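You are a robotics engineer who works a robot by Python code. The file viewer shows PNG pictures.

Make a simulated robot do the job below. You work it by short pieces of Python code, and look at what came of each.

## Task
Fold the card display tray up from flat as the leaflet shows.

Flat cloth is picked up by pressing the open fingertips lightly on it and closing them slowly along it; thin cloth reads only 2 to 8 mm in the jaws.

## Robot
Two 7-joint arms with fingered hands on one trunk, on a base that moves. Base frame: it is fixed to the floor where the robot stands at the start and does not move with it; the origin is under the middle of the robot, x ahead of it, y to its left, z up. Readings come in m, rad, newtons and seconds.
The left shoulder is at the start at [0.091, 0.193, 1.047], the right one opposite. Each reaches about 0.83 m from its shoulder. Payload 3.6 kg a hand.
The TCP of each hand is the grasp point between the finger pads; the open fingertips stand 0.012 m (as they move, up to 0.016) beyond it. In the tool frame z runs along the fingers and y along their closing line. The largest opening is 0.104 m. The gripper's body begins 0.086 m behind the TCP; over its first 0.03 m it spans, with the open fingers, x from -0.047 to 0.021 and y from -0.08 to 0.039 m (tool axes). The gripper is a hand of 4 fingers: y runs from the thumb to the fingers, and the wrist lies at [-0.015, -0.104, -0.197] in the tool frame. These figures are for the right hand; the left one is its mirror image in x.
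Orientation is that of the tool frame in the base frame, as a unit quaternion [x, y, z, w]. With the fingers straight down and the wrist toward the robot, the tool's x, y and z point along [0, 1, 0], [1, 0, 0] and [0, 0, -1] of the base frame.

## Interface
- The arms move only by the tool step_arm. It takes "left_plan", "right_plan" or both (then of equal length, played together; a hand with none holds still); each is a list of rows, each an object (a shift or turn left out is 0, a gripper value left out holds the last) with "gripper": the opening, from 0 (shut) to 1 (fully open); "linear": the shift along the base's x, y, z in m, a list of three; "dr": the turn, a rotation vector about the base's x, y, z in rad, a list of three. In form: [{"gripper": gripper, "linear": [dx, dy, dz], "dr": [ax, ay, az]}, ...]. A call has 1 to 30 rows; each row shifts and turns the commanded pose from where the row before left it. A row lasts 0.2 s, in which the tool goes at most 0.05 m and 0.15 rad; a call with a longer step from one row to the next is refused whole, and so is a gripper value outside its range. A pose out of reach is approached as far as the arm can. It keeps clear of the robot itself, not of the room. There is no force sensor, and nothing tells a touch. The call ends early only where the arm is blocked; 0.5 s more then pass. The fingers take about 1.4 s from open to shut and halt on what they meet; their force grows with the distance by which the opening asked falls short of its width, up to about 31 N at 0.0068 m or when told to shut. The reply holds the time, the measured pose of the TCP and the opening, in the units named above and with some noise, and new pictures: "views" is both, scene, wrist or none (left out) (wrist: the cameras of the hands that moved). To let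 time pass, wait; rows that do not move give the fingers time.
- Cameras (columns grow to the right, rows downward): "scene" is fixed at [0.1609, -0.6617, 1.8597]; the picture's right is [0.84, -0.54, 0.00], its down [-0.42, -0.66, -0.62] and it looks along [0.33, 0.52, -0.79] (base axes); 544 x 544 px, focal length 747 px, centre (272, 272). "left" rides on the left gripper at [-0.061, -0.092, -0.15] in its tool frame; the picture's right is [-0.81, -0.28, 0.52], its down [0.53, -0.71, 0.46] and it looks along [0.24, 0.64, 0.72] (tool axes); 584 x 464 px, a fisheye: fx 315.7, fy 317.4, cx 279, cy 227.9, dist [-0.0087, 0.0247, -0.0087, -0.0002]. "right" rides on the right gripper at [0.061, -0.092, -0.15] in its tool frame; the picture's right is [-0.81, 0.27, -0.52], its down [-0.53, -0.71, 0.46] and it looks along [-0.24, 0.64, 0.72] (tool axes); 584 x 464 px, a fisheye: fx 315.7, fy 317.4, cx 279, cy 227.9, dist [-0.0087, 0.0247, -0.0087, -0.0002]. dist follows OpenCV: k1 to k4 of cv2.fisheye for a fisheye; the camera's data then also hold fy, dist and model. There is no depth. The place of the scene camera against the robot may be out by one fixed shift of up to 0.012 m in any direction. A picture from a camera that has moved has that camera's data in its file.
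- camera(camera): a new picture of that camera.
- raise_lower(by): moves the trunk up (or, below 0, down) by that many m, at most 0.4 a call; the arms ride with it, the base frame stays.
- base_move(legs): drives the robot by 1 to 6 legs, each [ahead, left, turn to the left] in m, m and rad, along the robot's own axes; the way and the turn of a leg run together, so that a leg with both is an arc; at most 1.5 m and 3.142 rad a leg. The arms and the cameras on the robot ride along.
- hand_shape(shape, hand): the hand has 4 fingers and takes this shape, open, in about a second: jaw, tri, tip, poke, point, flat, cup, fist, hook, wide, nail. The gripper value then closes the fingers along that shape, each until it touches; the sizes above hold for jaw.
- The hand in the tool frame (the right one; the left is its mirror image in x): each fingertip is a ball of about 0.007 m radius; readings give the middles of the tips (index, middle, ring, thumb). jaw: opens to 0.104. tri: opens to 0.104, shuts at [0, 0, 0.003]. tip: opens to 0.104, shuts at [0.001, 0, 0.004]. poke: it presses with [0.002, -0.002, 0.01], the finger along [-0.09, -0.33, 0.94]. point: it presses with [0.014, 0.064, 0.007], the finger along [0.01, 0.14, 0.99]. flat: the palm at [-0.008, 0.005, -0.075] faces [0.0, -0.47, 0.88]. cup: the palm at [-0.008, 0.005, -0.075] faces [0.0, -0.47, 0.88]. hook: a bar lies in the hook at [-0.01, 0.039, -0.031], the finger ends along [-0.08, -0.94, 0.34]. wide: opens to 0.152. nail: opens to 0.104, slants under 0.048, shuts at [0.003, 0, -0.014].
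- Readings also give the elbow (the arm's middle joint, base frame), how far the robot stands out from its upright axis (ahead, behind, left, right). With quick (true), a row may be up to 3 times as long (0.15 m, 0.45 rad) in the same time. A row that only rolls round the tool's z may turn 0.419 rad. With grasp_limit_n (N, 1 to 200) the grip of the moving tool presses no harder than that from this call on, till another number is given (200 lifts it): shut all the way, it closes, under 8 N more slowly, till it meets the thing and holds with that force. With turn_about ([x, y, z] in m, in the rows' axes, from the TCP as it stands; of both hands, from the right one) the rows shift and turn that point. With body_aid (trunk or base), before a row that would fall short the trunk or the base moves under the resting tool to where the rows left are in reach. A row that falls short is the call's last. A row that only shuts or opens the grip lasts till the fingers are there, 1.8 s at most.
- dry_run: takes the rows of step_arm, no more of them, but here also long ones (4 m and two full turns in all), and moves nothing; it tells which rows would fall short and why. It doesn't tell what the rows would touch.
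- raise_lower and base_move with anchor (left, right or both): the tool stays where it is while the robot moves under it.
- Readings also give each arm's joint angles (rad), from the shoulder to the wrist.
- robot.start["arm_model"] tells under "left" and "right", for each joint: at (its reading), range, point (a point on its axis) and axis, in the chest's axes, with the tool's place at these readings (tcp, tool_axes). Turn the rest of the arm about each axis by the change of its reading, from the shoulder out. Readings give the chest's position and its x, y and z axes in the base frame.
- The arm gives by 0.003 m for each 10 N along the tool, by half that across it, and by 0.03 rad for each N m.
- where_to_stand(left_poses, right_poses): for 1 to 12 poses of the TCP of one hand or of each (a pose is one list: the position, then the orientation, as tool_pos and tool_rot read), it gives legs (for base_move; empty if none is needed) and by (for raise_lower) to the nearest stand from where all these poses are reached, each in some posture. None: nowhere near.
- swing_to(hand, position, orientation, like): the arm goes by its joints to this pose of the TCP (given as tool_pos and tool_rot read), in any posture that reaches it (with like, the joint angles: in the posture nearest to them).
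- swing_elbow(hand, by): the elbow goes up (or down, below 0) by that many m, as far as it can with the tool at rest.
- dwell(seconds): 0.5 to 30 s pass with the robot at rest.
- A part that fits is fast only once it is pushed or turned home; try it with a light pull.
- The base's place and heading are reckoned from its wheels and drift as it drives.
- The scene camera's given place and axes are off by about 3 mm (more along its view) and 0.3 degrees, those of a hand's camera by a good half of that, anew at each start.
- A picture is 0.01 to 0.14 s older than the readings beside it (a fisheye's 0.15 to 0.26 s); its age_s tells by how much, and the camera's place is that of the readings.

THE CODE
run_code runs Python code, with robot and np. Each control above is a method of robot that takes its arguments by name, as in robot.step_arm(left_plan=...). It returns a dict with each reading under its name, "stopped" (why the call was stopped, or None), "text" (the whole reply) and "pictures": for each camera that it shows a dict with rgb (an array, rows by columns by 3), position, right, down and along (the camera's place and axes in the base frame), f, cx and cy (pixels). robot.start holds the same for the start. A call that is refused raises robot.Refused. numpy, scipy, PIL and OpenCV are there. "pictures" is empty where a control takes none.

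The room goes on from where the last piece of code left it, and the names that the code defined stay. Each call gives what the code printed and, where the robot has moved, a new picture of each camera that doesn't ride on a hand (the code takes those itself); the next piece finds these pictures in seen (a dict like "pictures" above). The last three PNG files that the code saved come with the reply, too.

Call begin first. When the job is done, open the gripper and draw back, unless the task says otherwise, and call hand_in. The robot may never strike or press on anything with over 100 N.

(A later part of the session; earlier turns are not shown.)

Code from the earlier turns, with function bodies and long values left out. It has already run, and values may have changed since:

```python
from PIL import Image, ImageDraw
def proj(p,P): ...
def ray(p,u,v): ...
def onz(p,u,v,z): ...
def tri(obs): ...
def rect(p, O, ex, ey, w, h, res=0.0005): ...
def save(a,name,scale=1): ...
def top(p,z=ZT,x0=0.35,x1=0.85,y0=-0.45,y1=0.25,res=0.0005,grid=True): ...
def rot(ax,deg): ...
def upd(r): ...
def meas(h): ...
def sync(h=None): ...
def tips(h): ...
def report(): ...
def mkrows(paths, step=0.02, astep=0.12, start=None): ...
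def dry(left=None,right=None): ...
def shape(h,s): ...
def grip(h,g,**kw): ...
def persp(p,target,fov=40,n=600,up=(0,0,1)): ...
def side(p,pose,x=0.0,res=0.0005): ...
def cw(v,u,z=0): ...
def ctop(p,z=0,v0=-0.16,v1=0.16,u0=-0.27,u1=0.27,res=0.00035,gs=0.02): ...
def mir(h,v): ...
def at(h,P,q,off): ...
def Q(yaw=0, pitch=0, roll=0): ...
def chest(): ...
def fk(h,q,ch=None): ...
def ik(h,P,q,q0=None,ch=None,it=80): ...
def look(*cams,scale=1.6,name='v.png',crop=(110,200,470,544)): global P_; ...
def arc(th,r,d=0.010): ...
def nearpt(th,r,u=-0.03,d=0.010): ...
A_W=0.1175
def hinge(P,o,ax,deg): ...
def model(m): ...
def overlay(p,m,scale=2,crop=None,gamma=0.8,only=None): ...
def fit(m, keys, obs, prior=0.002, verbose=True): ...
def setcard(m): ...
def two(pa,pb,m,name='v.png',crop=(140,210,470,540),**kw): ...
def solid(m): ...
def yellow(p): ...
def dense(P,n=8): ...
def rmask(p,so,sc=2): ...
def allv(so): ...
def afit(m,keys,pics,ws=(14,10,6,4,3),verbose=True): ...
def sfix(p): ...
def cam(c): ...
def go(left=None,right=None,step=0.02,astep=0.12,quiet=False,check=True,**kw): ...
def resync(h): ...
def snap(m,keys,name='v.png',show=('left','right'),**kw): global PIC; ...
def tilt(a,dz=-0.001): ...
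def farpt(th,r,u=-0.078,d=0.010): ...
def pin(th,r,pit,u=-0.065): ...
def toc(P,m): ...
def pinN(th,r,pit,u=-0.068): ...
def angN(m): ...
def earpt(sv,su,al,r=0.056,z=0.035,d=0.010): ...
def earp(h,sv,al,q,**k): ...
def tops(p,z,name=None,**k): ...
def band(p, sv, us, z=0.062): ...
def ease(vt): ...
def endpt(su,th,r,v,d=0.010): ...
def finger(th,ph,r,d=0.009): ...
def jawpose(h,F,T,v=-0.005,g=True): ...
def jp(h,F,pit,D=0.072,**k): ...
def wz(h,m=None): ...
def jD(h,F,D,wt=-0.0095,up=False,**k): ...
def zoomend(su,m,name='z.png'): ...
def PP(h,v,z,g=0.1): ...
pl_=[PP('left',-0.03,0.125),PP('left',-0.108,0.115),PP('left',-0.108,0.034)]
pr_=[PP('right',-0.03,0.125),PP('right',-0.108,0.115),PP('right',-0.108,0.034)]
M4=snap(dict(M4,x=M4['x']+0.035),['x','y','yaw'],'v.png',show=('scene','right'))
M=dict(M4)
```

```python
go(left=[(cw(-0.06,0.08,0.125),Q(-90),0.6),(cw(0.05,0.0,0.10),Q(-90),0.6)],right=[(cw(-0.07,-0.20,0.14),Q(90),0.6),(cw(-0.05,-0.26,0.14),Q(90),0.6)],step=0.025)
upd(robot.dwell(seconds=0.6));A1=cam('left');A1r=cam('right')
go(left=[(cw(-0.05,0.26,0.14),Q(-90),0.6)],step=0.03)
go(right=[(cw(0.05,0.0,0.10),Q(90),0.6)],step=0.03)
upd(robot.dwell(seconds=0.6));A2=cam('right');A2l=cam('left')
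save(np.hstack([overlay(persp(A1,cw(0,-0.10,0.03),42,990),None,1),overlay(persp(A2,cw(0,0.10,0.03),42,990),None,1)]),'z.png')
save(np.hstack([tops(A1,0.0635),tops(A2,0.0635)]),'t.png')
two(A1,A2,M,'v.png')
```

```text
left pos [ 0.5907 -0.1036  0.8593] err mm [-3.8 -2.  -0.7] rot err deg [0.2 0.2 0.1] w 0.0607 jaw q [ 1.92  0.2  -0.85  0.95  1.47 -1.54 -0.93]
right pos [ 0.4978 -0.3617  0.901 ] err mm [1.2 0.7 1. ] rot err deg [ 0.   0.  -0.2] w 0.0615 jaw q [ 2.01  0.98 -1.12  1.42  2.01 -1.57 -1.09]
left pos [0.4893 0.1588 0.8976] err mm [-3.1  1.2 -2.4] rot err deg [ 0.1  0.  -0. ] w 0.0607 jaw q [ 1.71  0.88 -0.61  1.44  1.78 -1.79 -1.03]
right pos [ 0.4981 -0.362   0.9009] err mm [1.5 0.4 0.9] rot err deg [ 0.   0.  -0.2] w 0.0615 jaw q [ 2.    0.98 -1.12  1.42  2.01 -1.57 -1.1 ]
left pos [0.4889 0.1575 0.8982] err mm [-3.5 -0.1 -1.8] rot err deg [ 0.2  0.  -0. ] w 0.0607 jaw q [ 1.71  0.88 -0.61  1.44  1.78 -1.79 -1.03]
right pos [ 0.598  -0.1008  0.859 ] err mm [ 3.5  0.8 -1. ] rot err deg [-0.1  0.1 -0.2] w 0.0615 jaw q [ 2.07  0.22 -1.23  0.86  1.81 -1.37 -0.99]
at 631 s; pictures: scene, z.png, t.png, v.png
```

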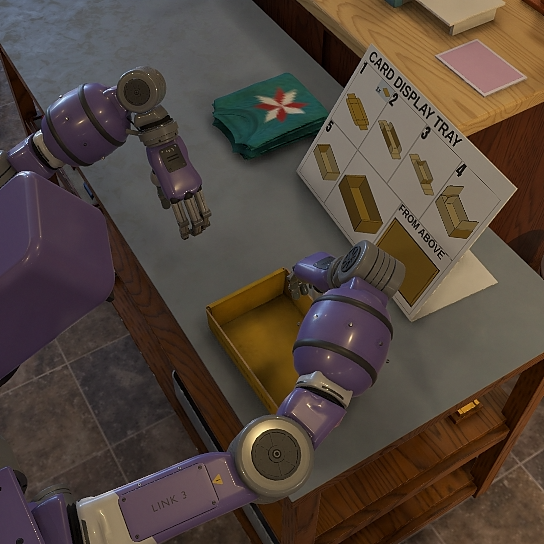

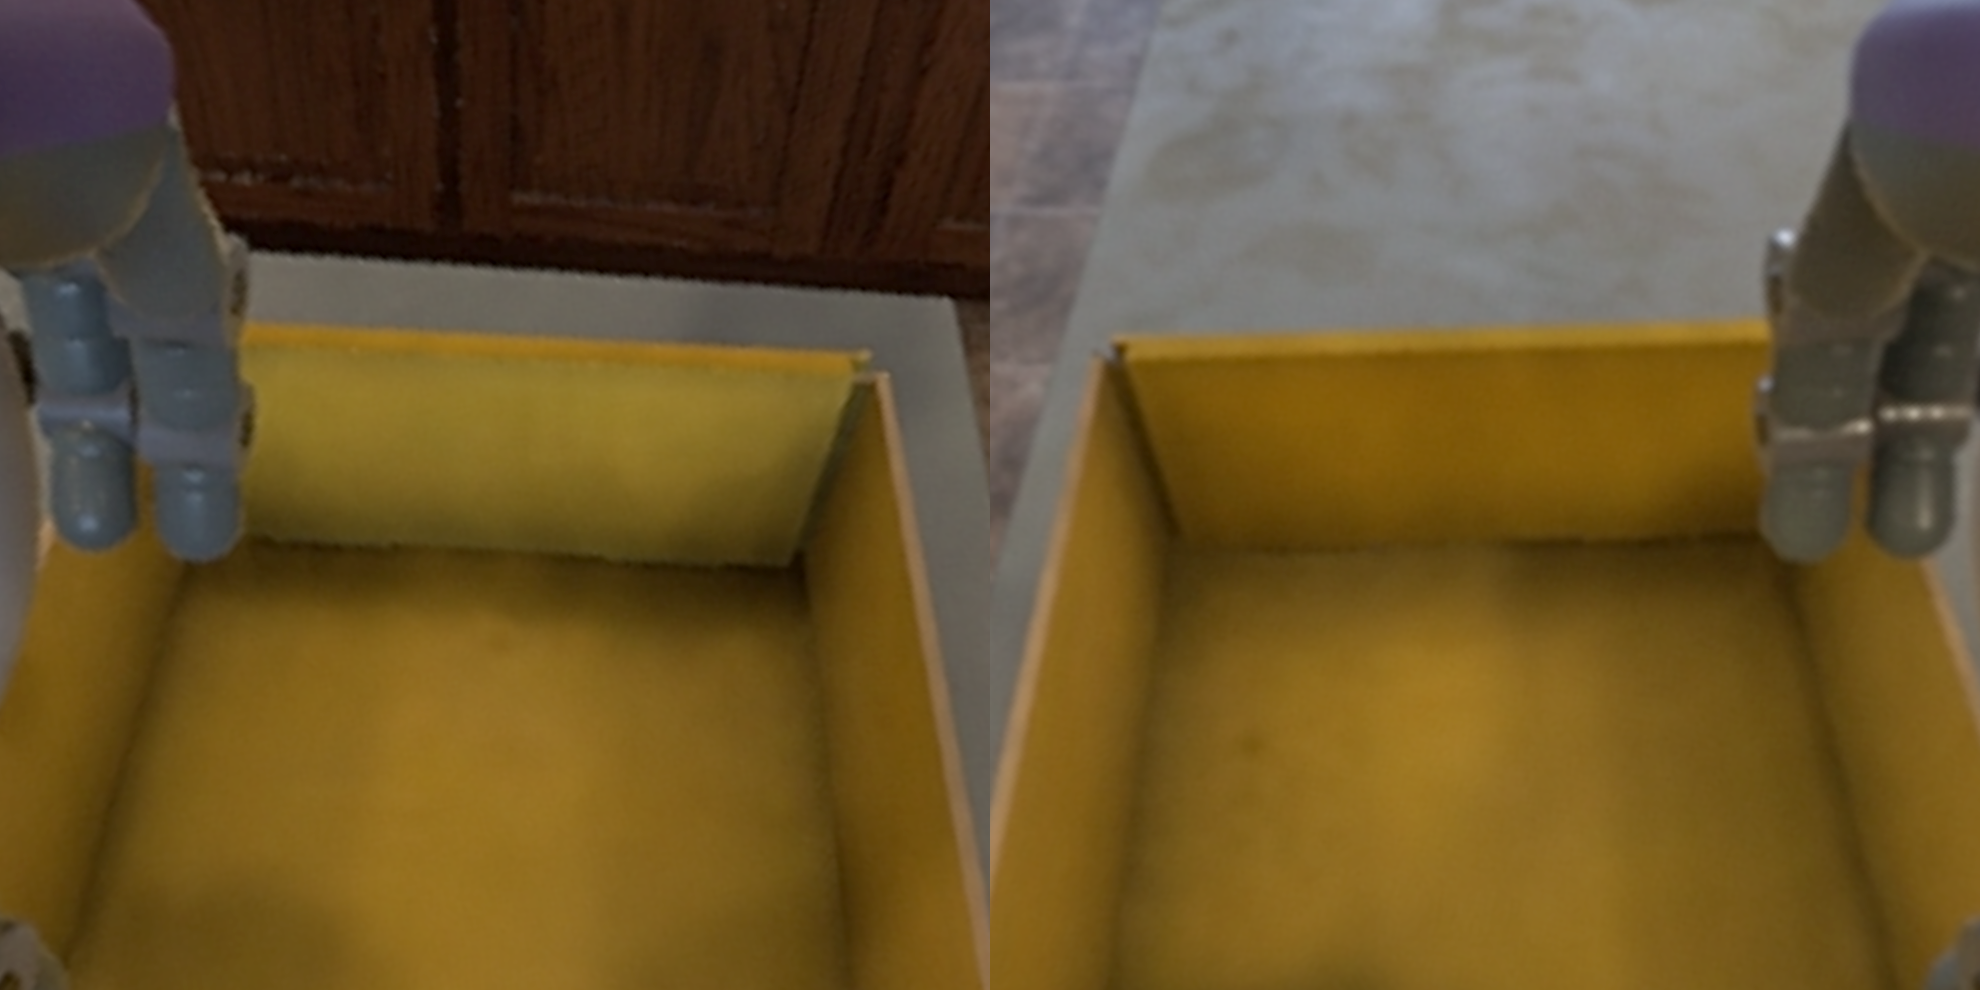

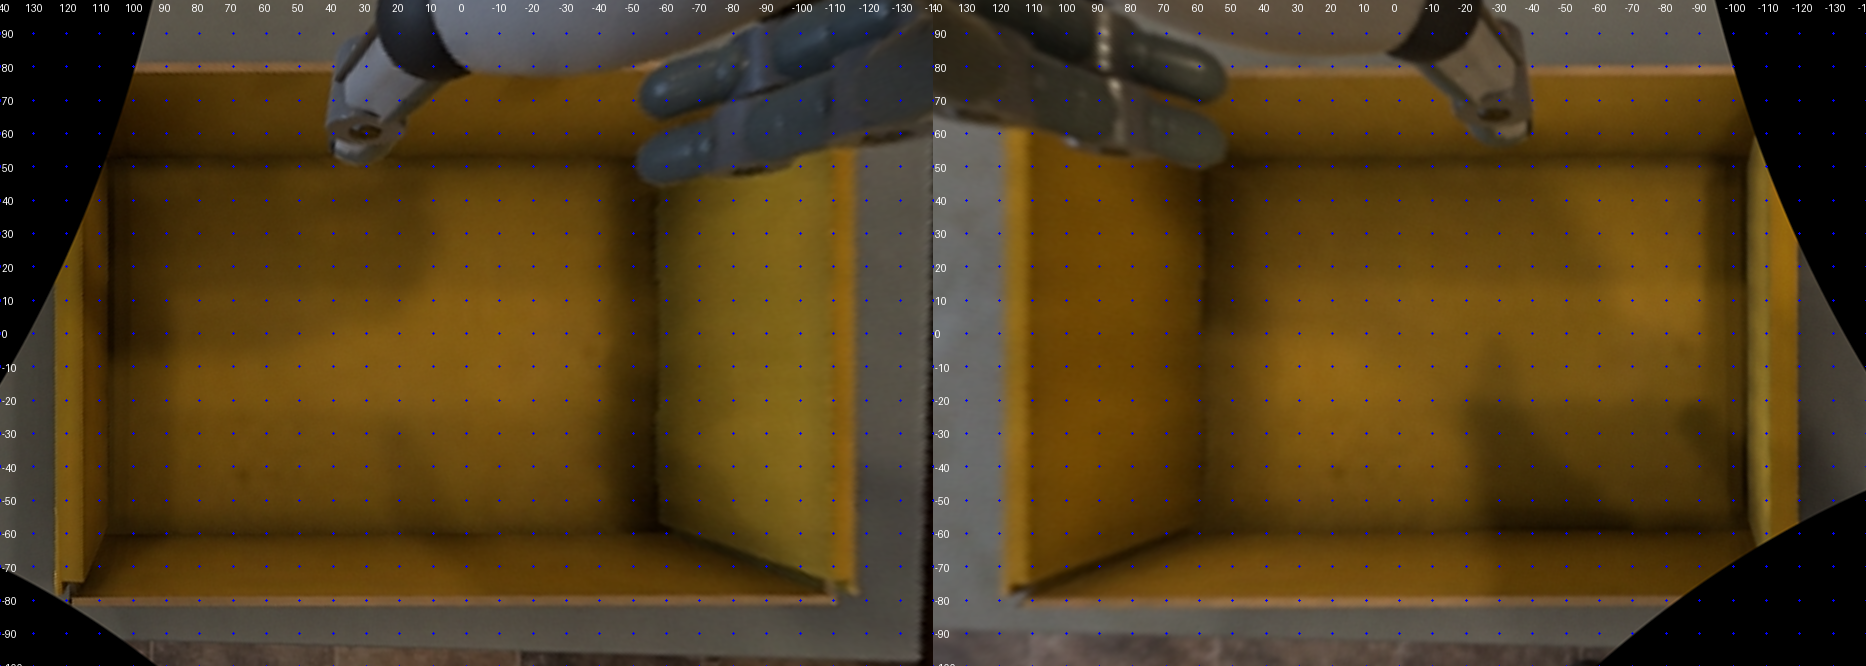

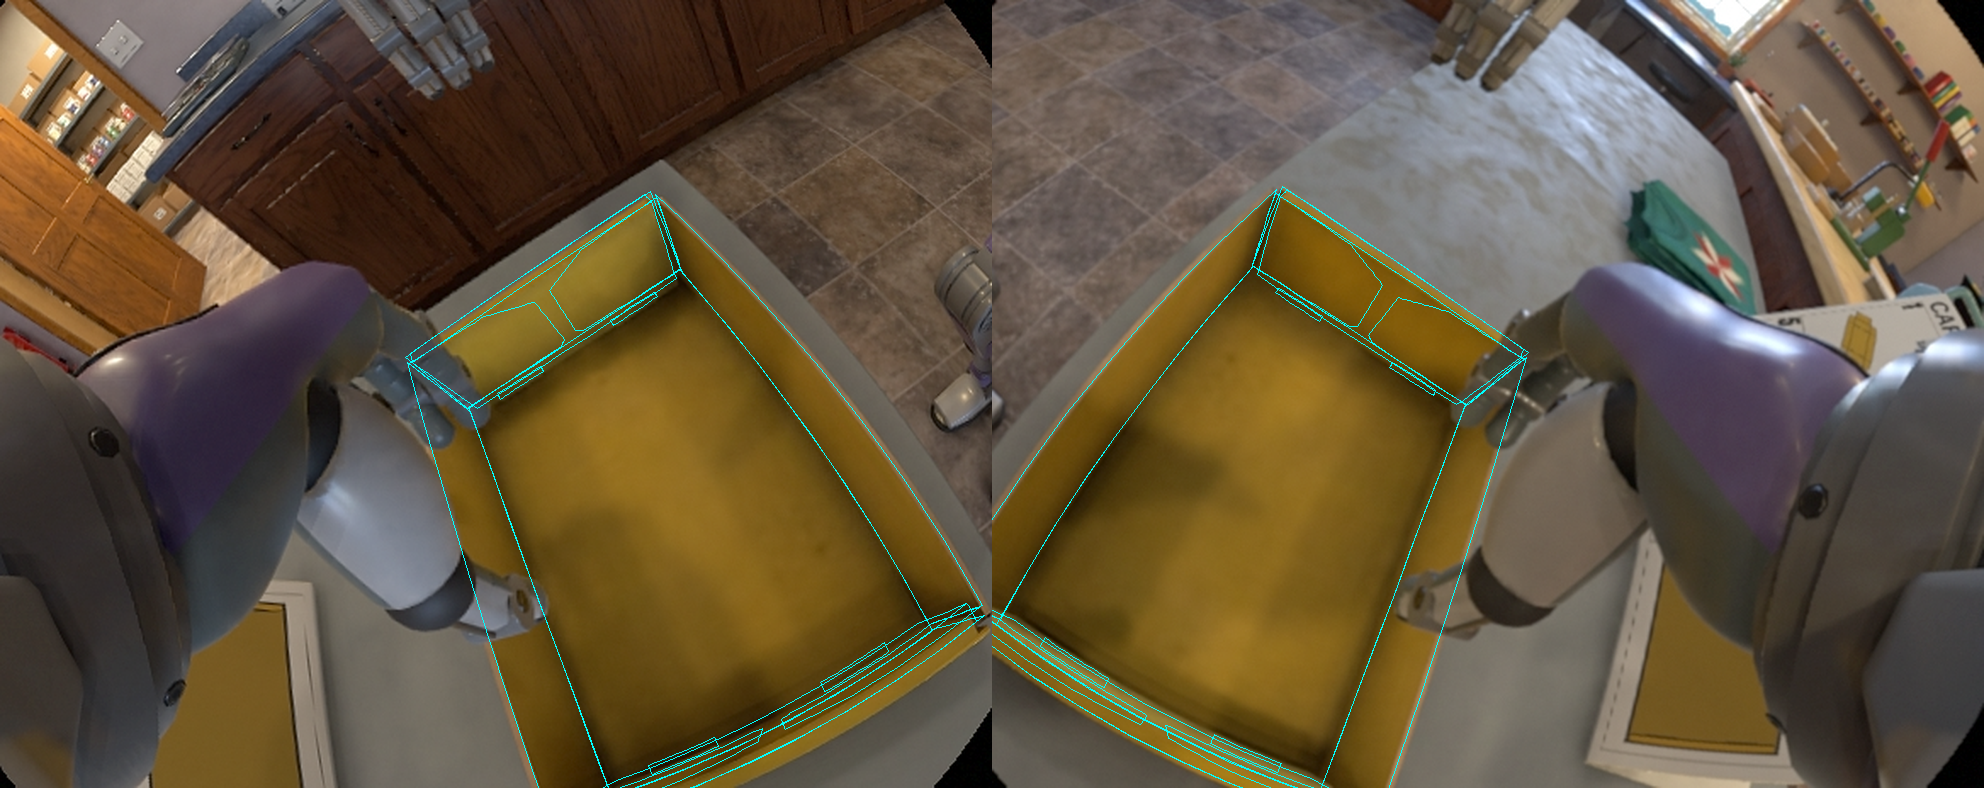

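```python
def enh(a):
    a=a.astype(float);g=a.mean(2);lo,hi=np.percentile(g,[1,99]);return np.clip((a-lo*0.8)/(hi*1.5-lo*0.8)*255*1.2,0,255).astype(np.uint8)
rows=[]
for P_,su in((A1,-1),(A2,1)):
    pv=persp(P_,cw(0,su*0.109,0.004),36,1800)
    a=overlay(pv,None,1)[780:1020];b=overlay(pv,M,1,only=[k for k in model(M) if k.startswith('slot')])[780:1020]
    rows+= [enh(a),b]
save(np.vstack(rows),'z.png')
M5=afit(M,['x','y','yaw','N','F','L','R'],[A1,A1r,A2,A2l,cam('scene')])
```

```text
{'x': 0.5442, 'y': -0.1026, 'yaw': 0.4, 'N': 89.9, 'F': 90.6, 'L': 92.3, 'R': 94.6} n 379 med 0.33
at 631 s; pictures: z.png
```

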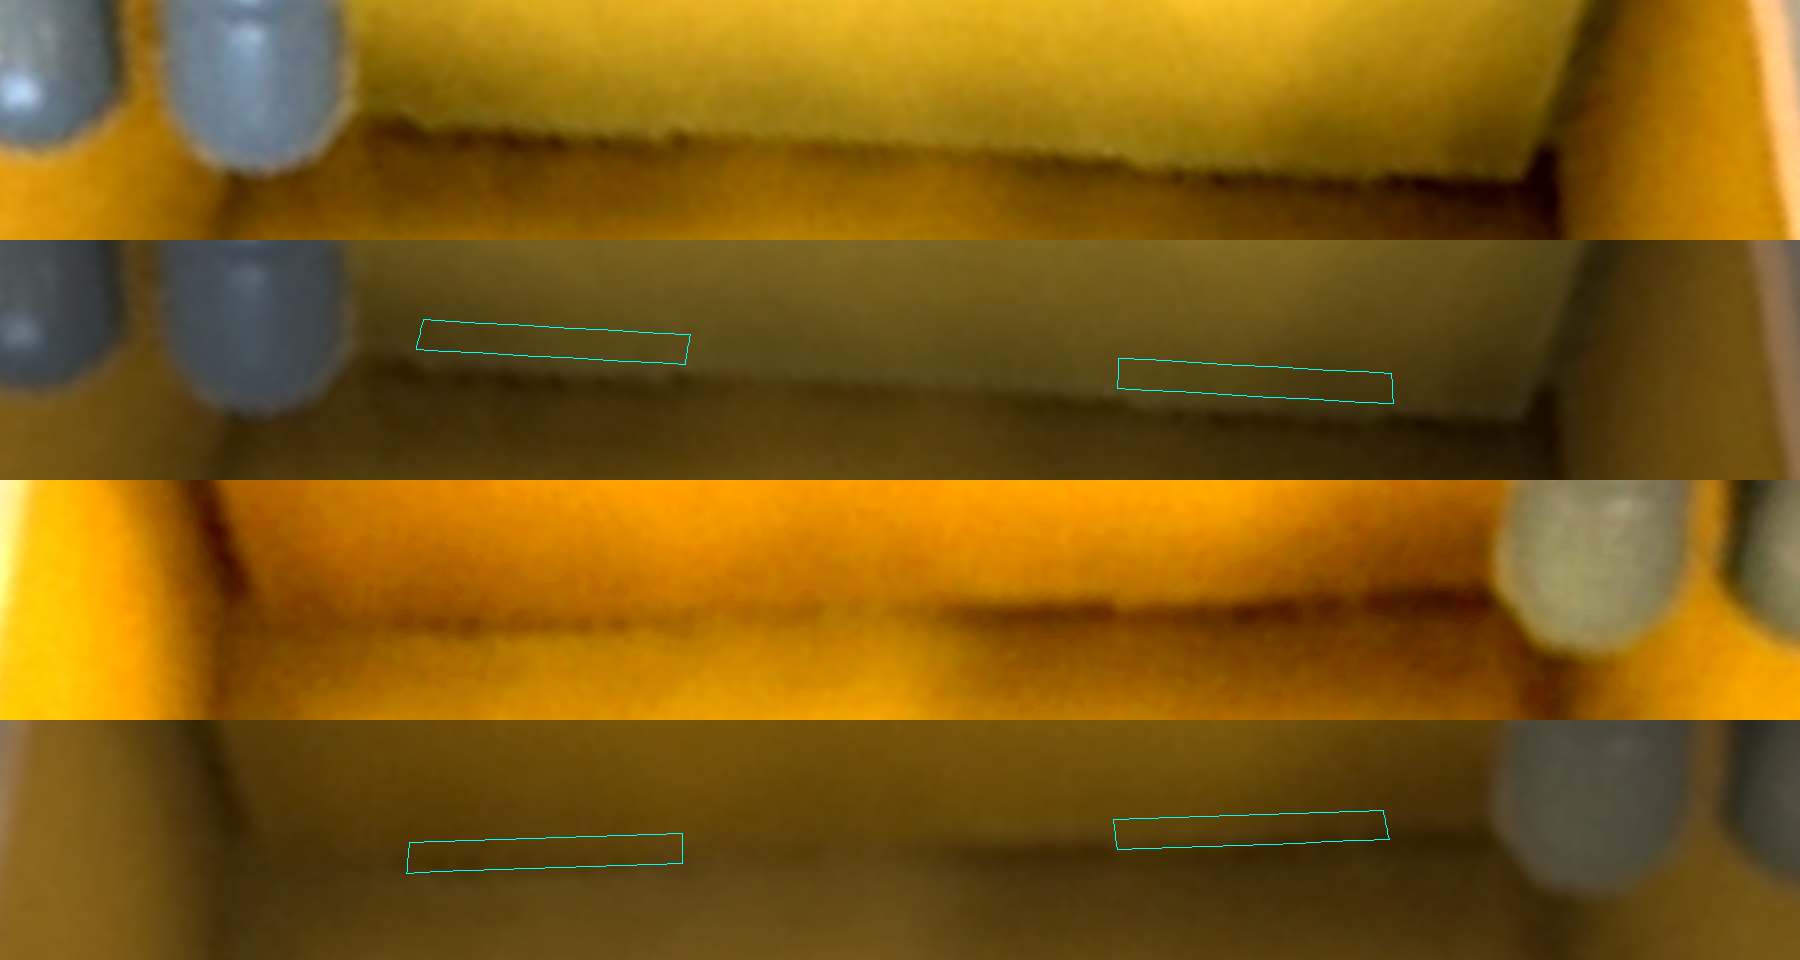

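```python
h='right'
M=dict(M,x=0.5442,y=-0.1010,yaw=0.4);setcard(M)
p0,q0=jawpose(h,[0.0135,0.036],[-0.0065,0.036],v=0.0,g=False)
print(p0,A_W)
go(left=[(cw(0.03,0.085,0.10),Q(-90),0.6)],right=[(p0+np.array([0,0,0.07]),q0,0.4)],step=0.02)
go(right=[(p0,q0,0.4)],step=0.01)
print(wz('right'))
snap(M,None,'v.png');B0=PIC['left'];zoomend(-1,None,'z.png')
```

```text
[ 0.54499586 -0.21499722  0.7995    ] 0.1175
left pos [ 0.5721 -0.015   0.8623] err mm [-1.5  0.8  2.3] rot err deg [0.2 0.1 0.1] w 0.0607 jaw q [ 1.85  0.43 -0.81  1.15  1.55 -1.61 -0.96]
right pos [ 0.5473 -0.2128  0.8689] err mm [ 2.3  2.2 -0.6] rot err deg [ 0.   0.  -0.2] w 0.0422 jaw q [ 2.02  0.63 -1.2   1.32  1.88 -1.4  -0.93]
left pos [ 0.572  -0.0146  0.8623] err mm [-1.6  1.2  2.3] rot err deg [0.2 0.  0.1] w 0.0607 jaw q [ 1.85  0.43 -0.81  1.15  1.55 -1.61 -0.96]
right pos [ 0.5451 -0.215   0.8002] err mm [ 0.1 -0.   0.7] rot err deg [ 0.   0.  -0.2] w 0.0422 jaw q [ 1.89  0.63 -1.2   1.31  1.82 -1.31 -1.  ]
[[31.4, 36.9], [31.1, 36.3], [31.6, 40.7], [-25.1, 37.9]]
at 636 s; pictures: scene, v.png, z.png
```

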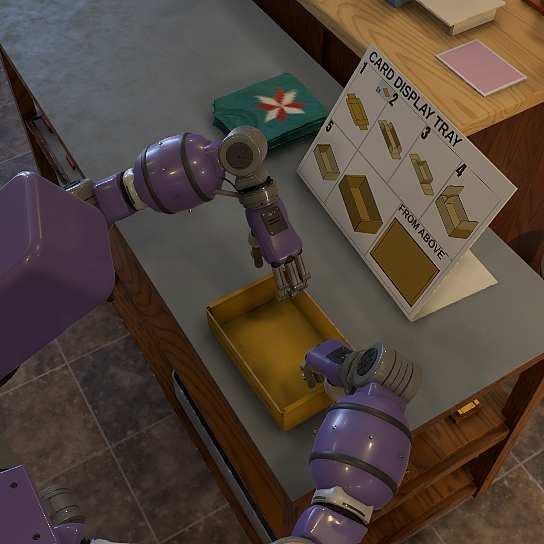

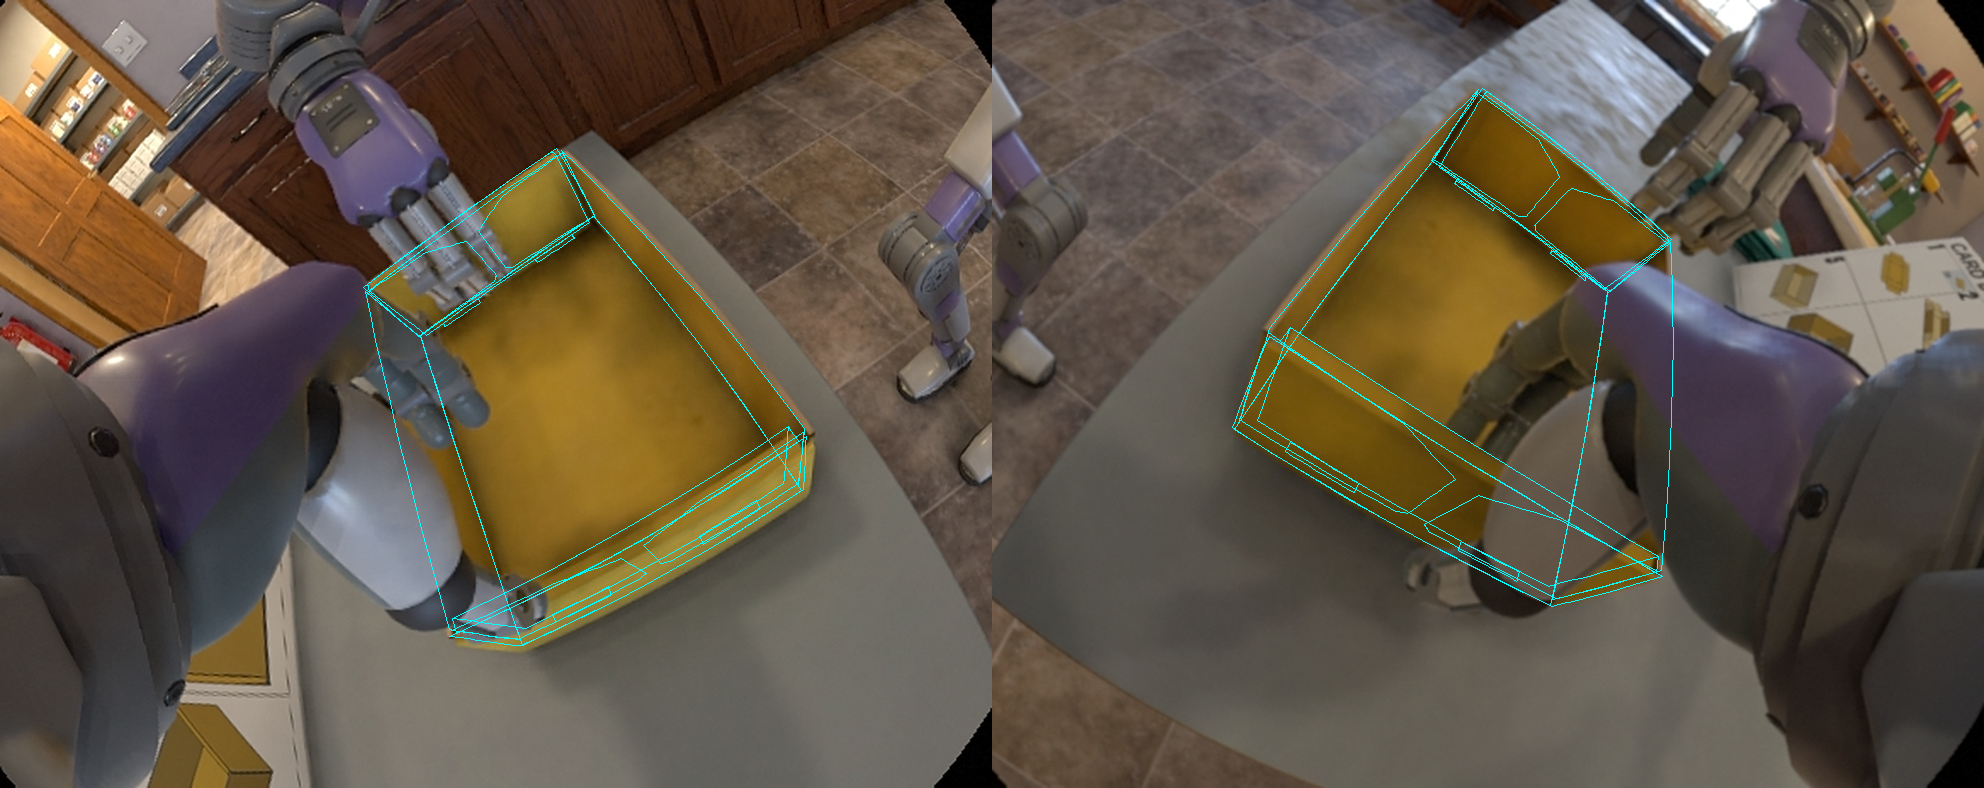

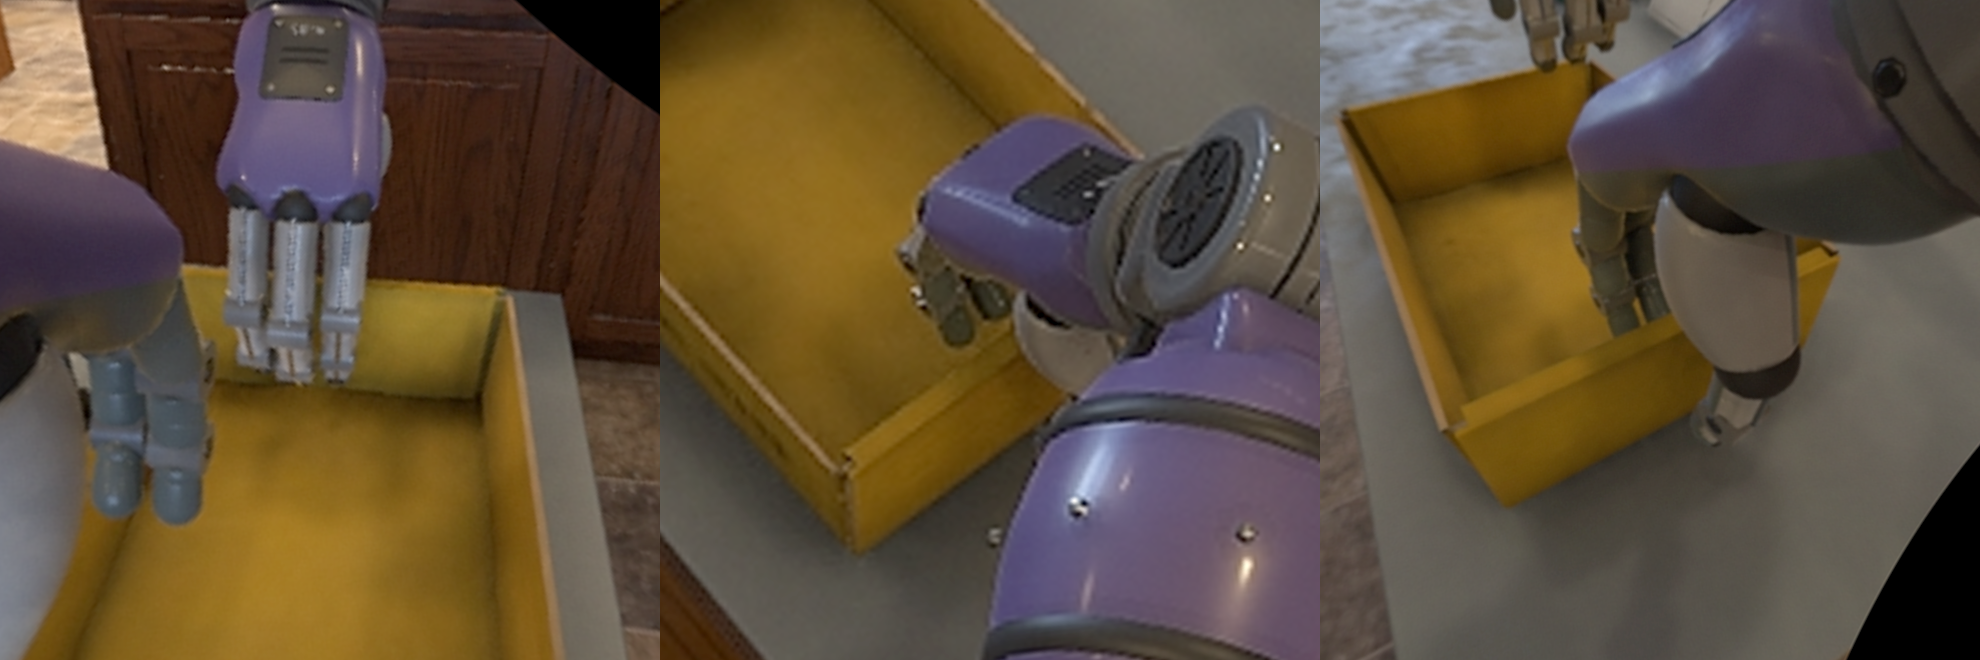

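```python
for g in (0.25,0.17,0.12,0.06,0.0): grip('right',g)
upd(robot.dwell(seconds=0.6));report();print(wz('right'))
B1=cam('left')
for g in (0.08,0.14,0.2,0.3,0.42): grip('right',g)
upd(robot.dwell(seconds=1.0));B2=cam('left')
save(np.vstack([enh(overlay(persp(P_,cw(0,-0.109,0.02),30,1400),None,1)[420:960]) for P_ in (B0,B1,B2)]),'z.png')
```

```text
right w 0.0231 [[0.0064, 0.02, 0.0042], [-0.0112, 0.0205, 0.0037], [-0.0262, 0.0204, -0.0003], [-0.0002, -0.0199, 0.003]]
right w 0.018 [[0.0059, 0.0157, 0.0041], [-0.0117, 0.0158, 0.003], [-0.028, 0.0169, 0.0004], [0.0008, -0.0189, 0.0029]]
right w 0.0129 [[0.005, 0.0111, 0.0026], [-0.0113, 0.0115, 0.0028], [-0.0277, 0.0104, 0.0011], [-0.0005, -0.0086, 0.0008]]
right w 0.0096 [[0.005, 0.0111, 0.0026], [-0.0105, 0.0106, 0.0026], [-0.0263, 0.0106, 0.0007], [0.0006, -0.0078, 0.0007]]
right w 0.0069 [[0.0046, 0.0103, 0.0042], [-0.0115, 0.0104, 0.0029], [-0.0273, 0.0076, 0.0008], [0.002, -0.0069, 0.0009]]
left pos [ 0.5721 -0.0146  0.8622] err mm [-1.5  1.2  2.2] rot err deg [0.2 0.  0.1] w 0.0607 jaw q [ 1.85  0.43 -0.81  1.15  1.55 -1.61 -0.96]
right pos [ 0.5455 -0.2145  0.8006] err mm [0.5 0.5 1.1] rot err deg [-0.1  0.1 -0.2] w 0.0068 jaw q [ 1.89  0.63 -1.2   1.31  1.82 -1.31 -1.  ]
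[[14.9, 37.0], [14.4, 37.7], [11.5, 39.7], [-4.4, 39.7]]
right w 0.0099 [[0.0054, 0.0124, 0.0046], [-0.0115, 0.0111, 0.003], [-0.0272, 0.0101, -0.0004], [0.0011, -0.0105, 0.0022]]
right w 0.0161 [[0.006, 0.0147, 0.0045], [-0.0121, 0.0136, 0.0025], [-0.028, 0.0128, -0.0006], [0.0014, -0.0112, 0.0012]]
right w 0.0204 [[0.0063, 0.0177, 0.0042], [-0.0116, 0.0171, 0.0037], [-0.0275, 0.0175, 0.0], [-0.0002, -0.0176, 0.0031]]
right w 0.0303 [[0.0054, 0.0223, 0.0036], [-0.0111, 0.0236, 0.0035], [-0.0283, 0.0239, 0.0006], [-0.0001, -0.0233, 0.0029]]
right w 0.0428 [[0.006, 0.0295, 0.0041], [-0.0105, 0.0287, 0.0043], [-0.0283, 0.0284, -0.0001], [-0.0001, -0.03, 0.0024]]
at 646 s; pictures: scene, z.png
```

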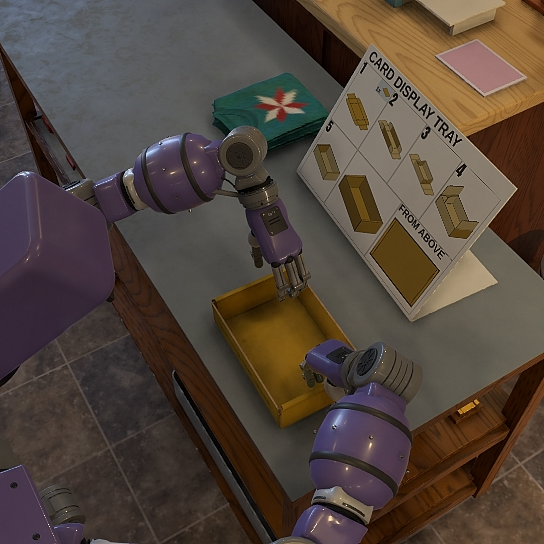

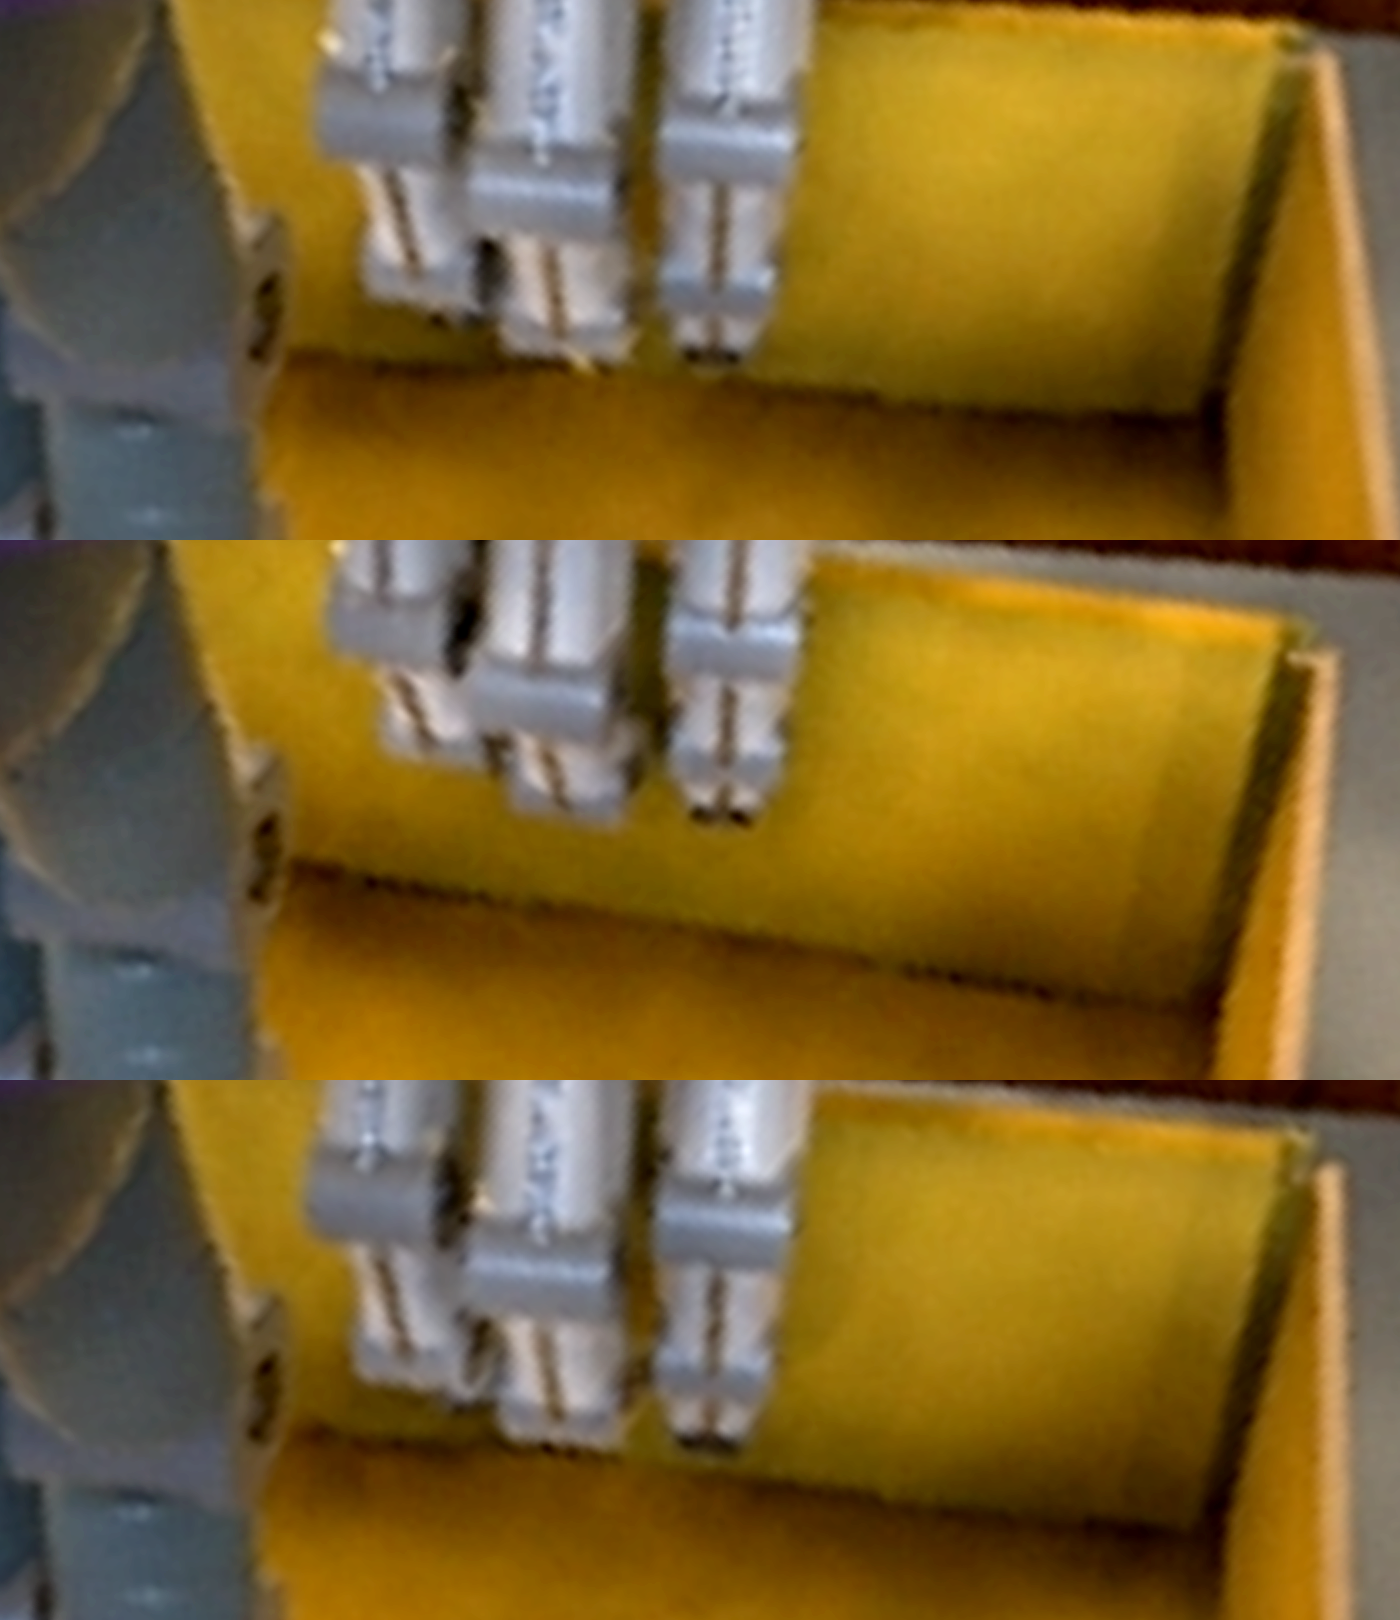

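```python
go(right=[(p0+np.array([0,0,0.085]),q0,0.42)],step=0.012)
go(right=[(np.array([0.49,-0.36,0.93]),Q(90),1.0)],left=[(np.array([0.49,0.16,0.93]),Q(-90),1.0)],step=0.03)
upd(robot.dwell(seconds=15))
M6=snap(dict(M,yaw=-3,x=0.549),['x','y','yaw'],'v.png')
M7=afit(M6,['x','y','yaw','N','F','L','R'],list(PIC.values()))
M=dict(M6);setcard(M)
save(np.hstack([overlay(persp(PIC[c],cw(0,0,0.03),f,660),None,1) for c,f in (('left',36),('scene',17),('right',36))]),'z.png')
S0=robot.start['pictures']['scene']['rgb'] if 'scene' in robot.start.get('pictures',{}) else None
if S0 is not None: save(np.array(Image.fromarray(np.hstack([S0,PIC['scene']['rgb']])).resize((1900,950),Image.LANCZOS)),'cmp.png')
```

```text
left pos [ 0.5721 -0.0147  0.8622] err mm [-1.5  1.1  2.2] rot err deg [0.2 0.  0.1] w 0.0607 jaw q [ 1.84  0.43 -0.81  1.15  1.55 -1.61 -0.96]
right pos [ 0.5455 -0.2148  0.8849] err mm [0.5 0.2 0.4] rot err deg [-0.1 -0.  -0.2] w 0.0426 jaw q [ 2.02  0.62 -1.16  1.31  1.87 -1.44 -0.91]
left pos [0.4894 0.1572 0.9313] err mm [-0.6 -2.8  1.3] rot err deg [ 0.2 -0.1  0.1] w 0.0988 jaw q [ 1.81  0.88 -0.65  1.42  1.81 -1.83 -0.99]
right pos [ 0.4899 -0.3575  0.9298] err mm [-0.1  2.5 -0.2] rot err deg [ 0.  -0.1  0.1] w 0.0962 jaw q [ 2.05  0.98 -1.08  1.44  2.02 -1.62 -1.04]
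{'x': 0.5516, 'y': -0.1018, 'yaw': -3.7} n 269 med 0.38
{'x': 0.5519, 'y': -0.1021, 'yaw': -3.7, 'N': 87.7, 'F': 91.5, 'L': 89.6, 'R': 94.2} n 268 med 0.25
at 666 s; pictures: scene, v.png, z.png, cmp.png
```

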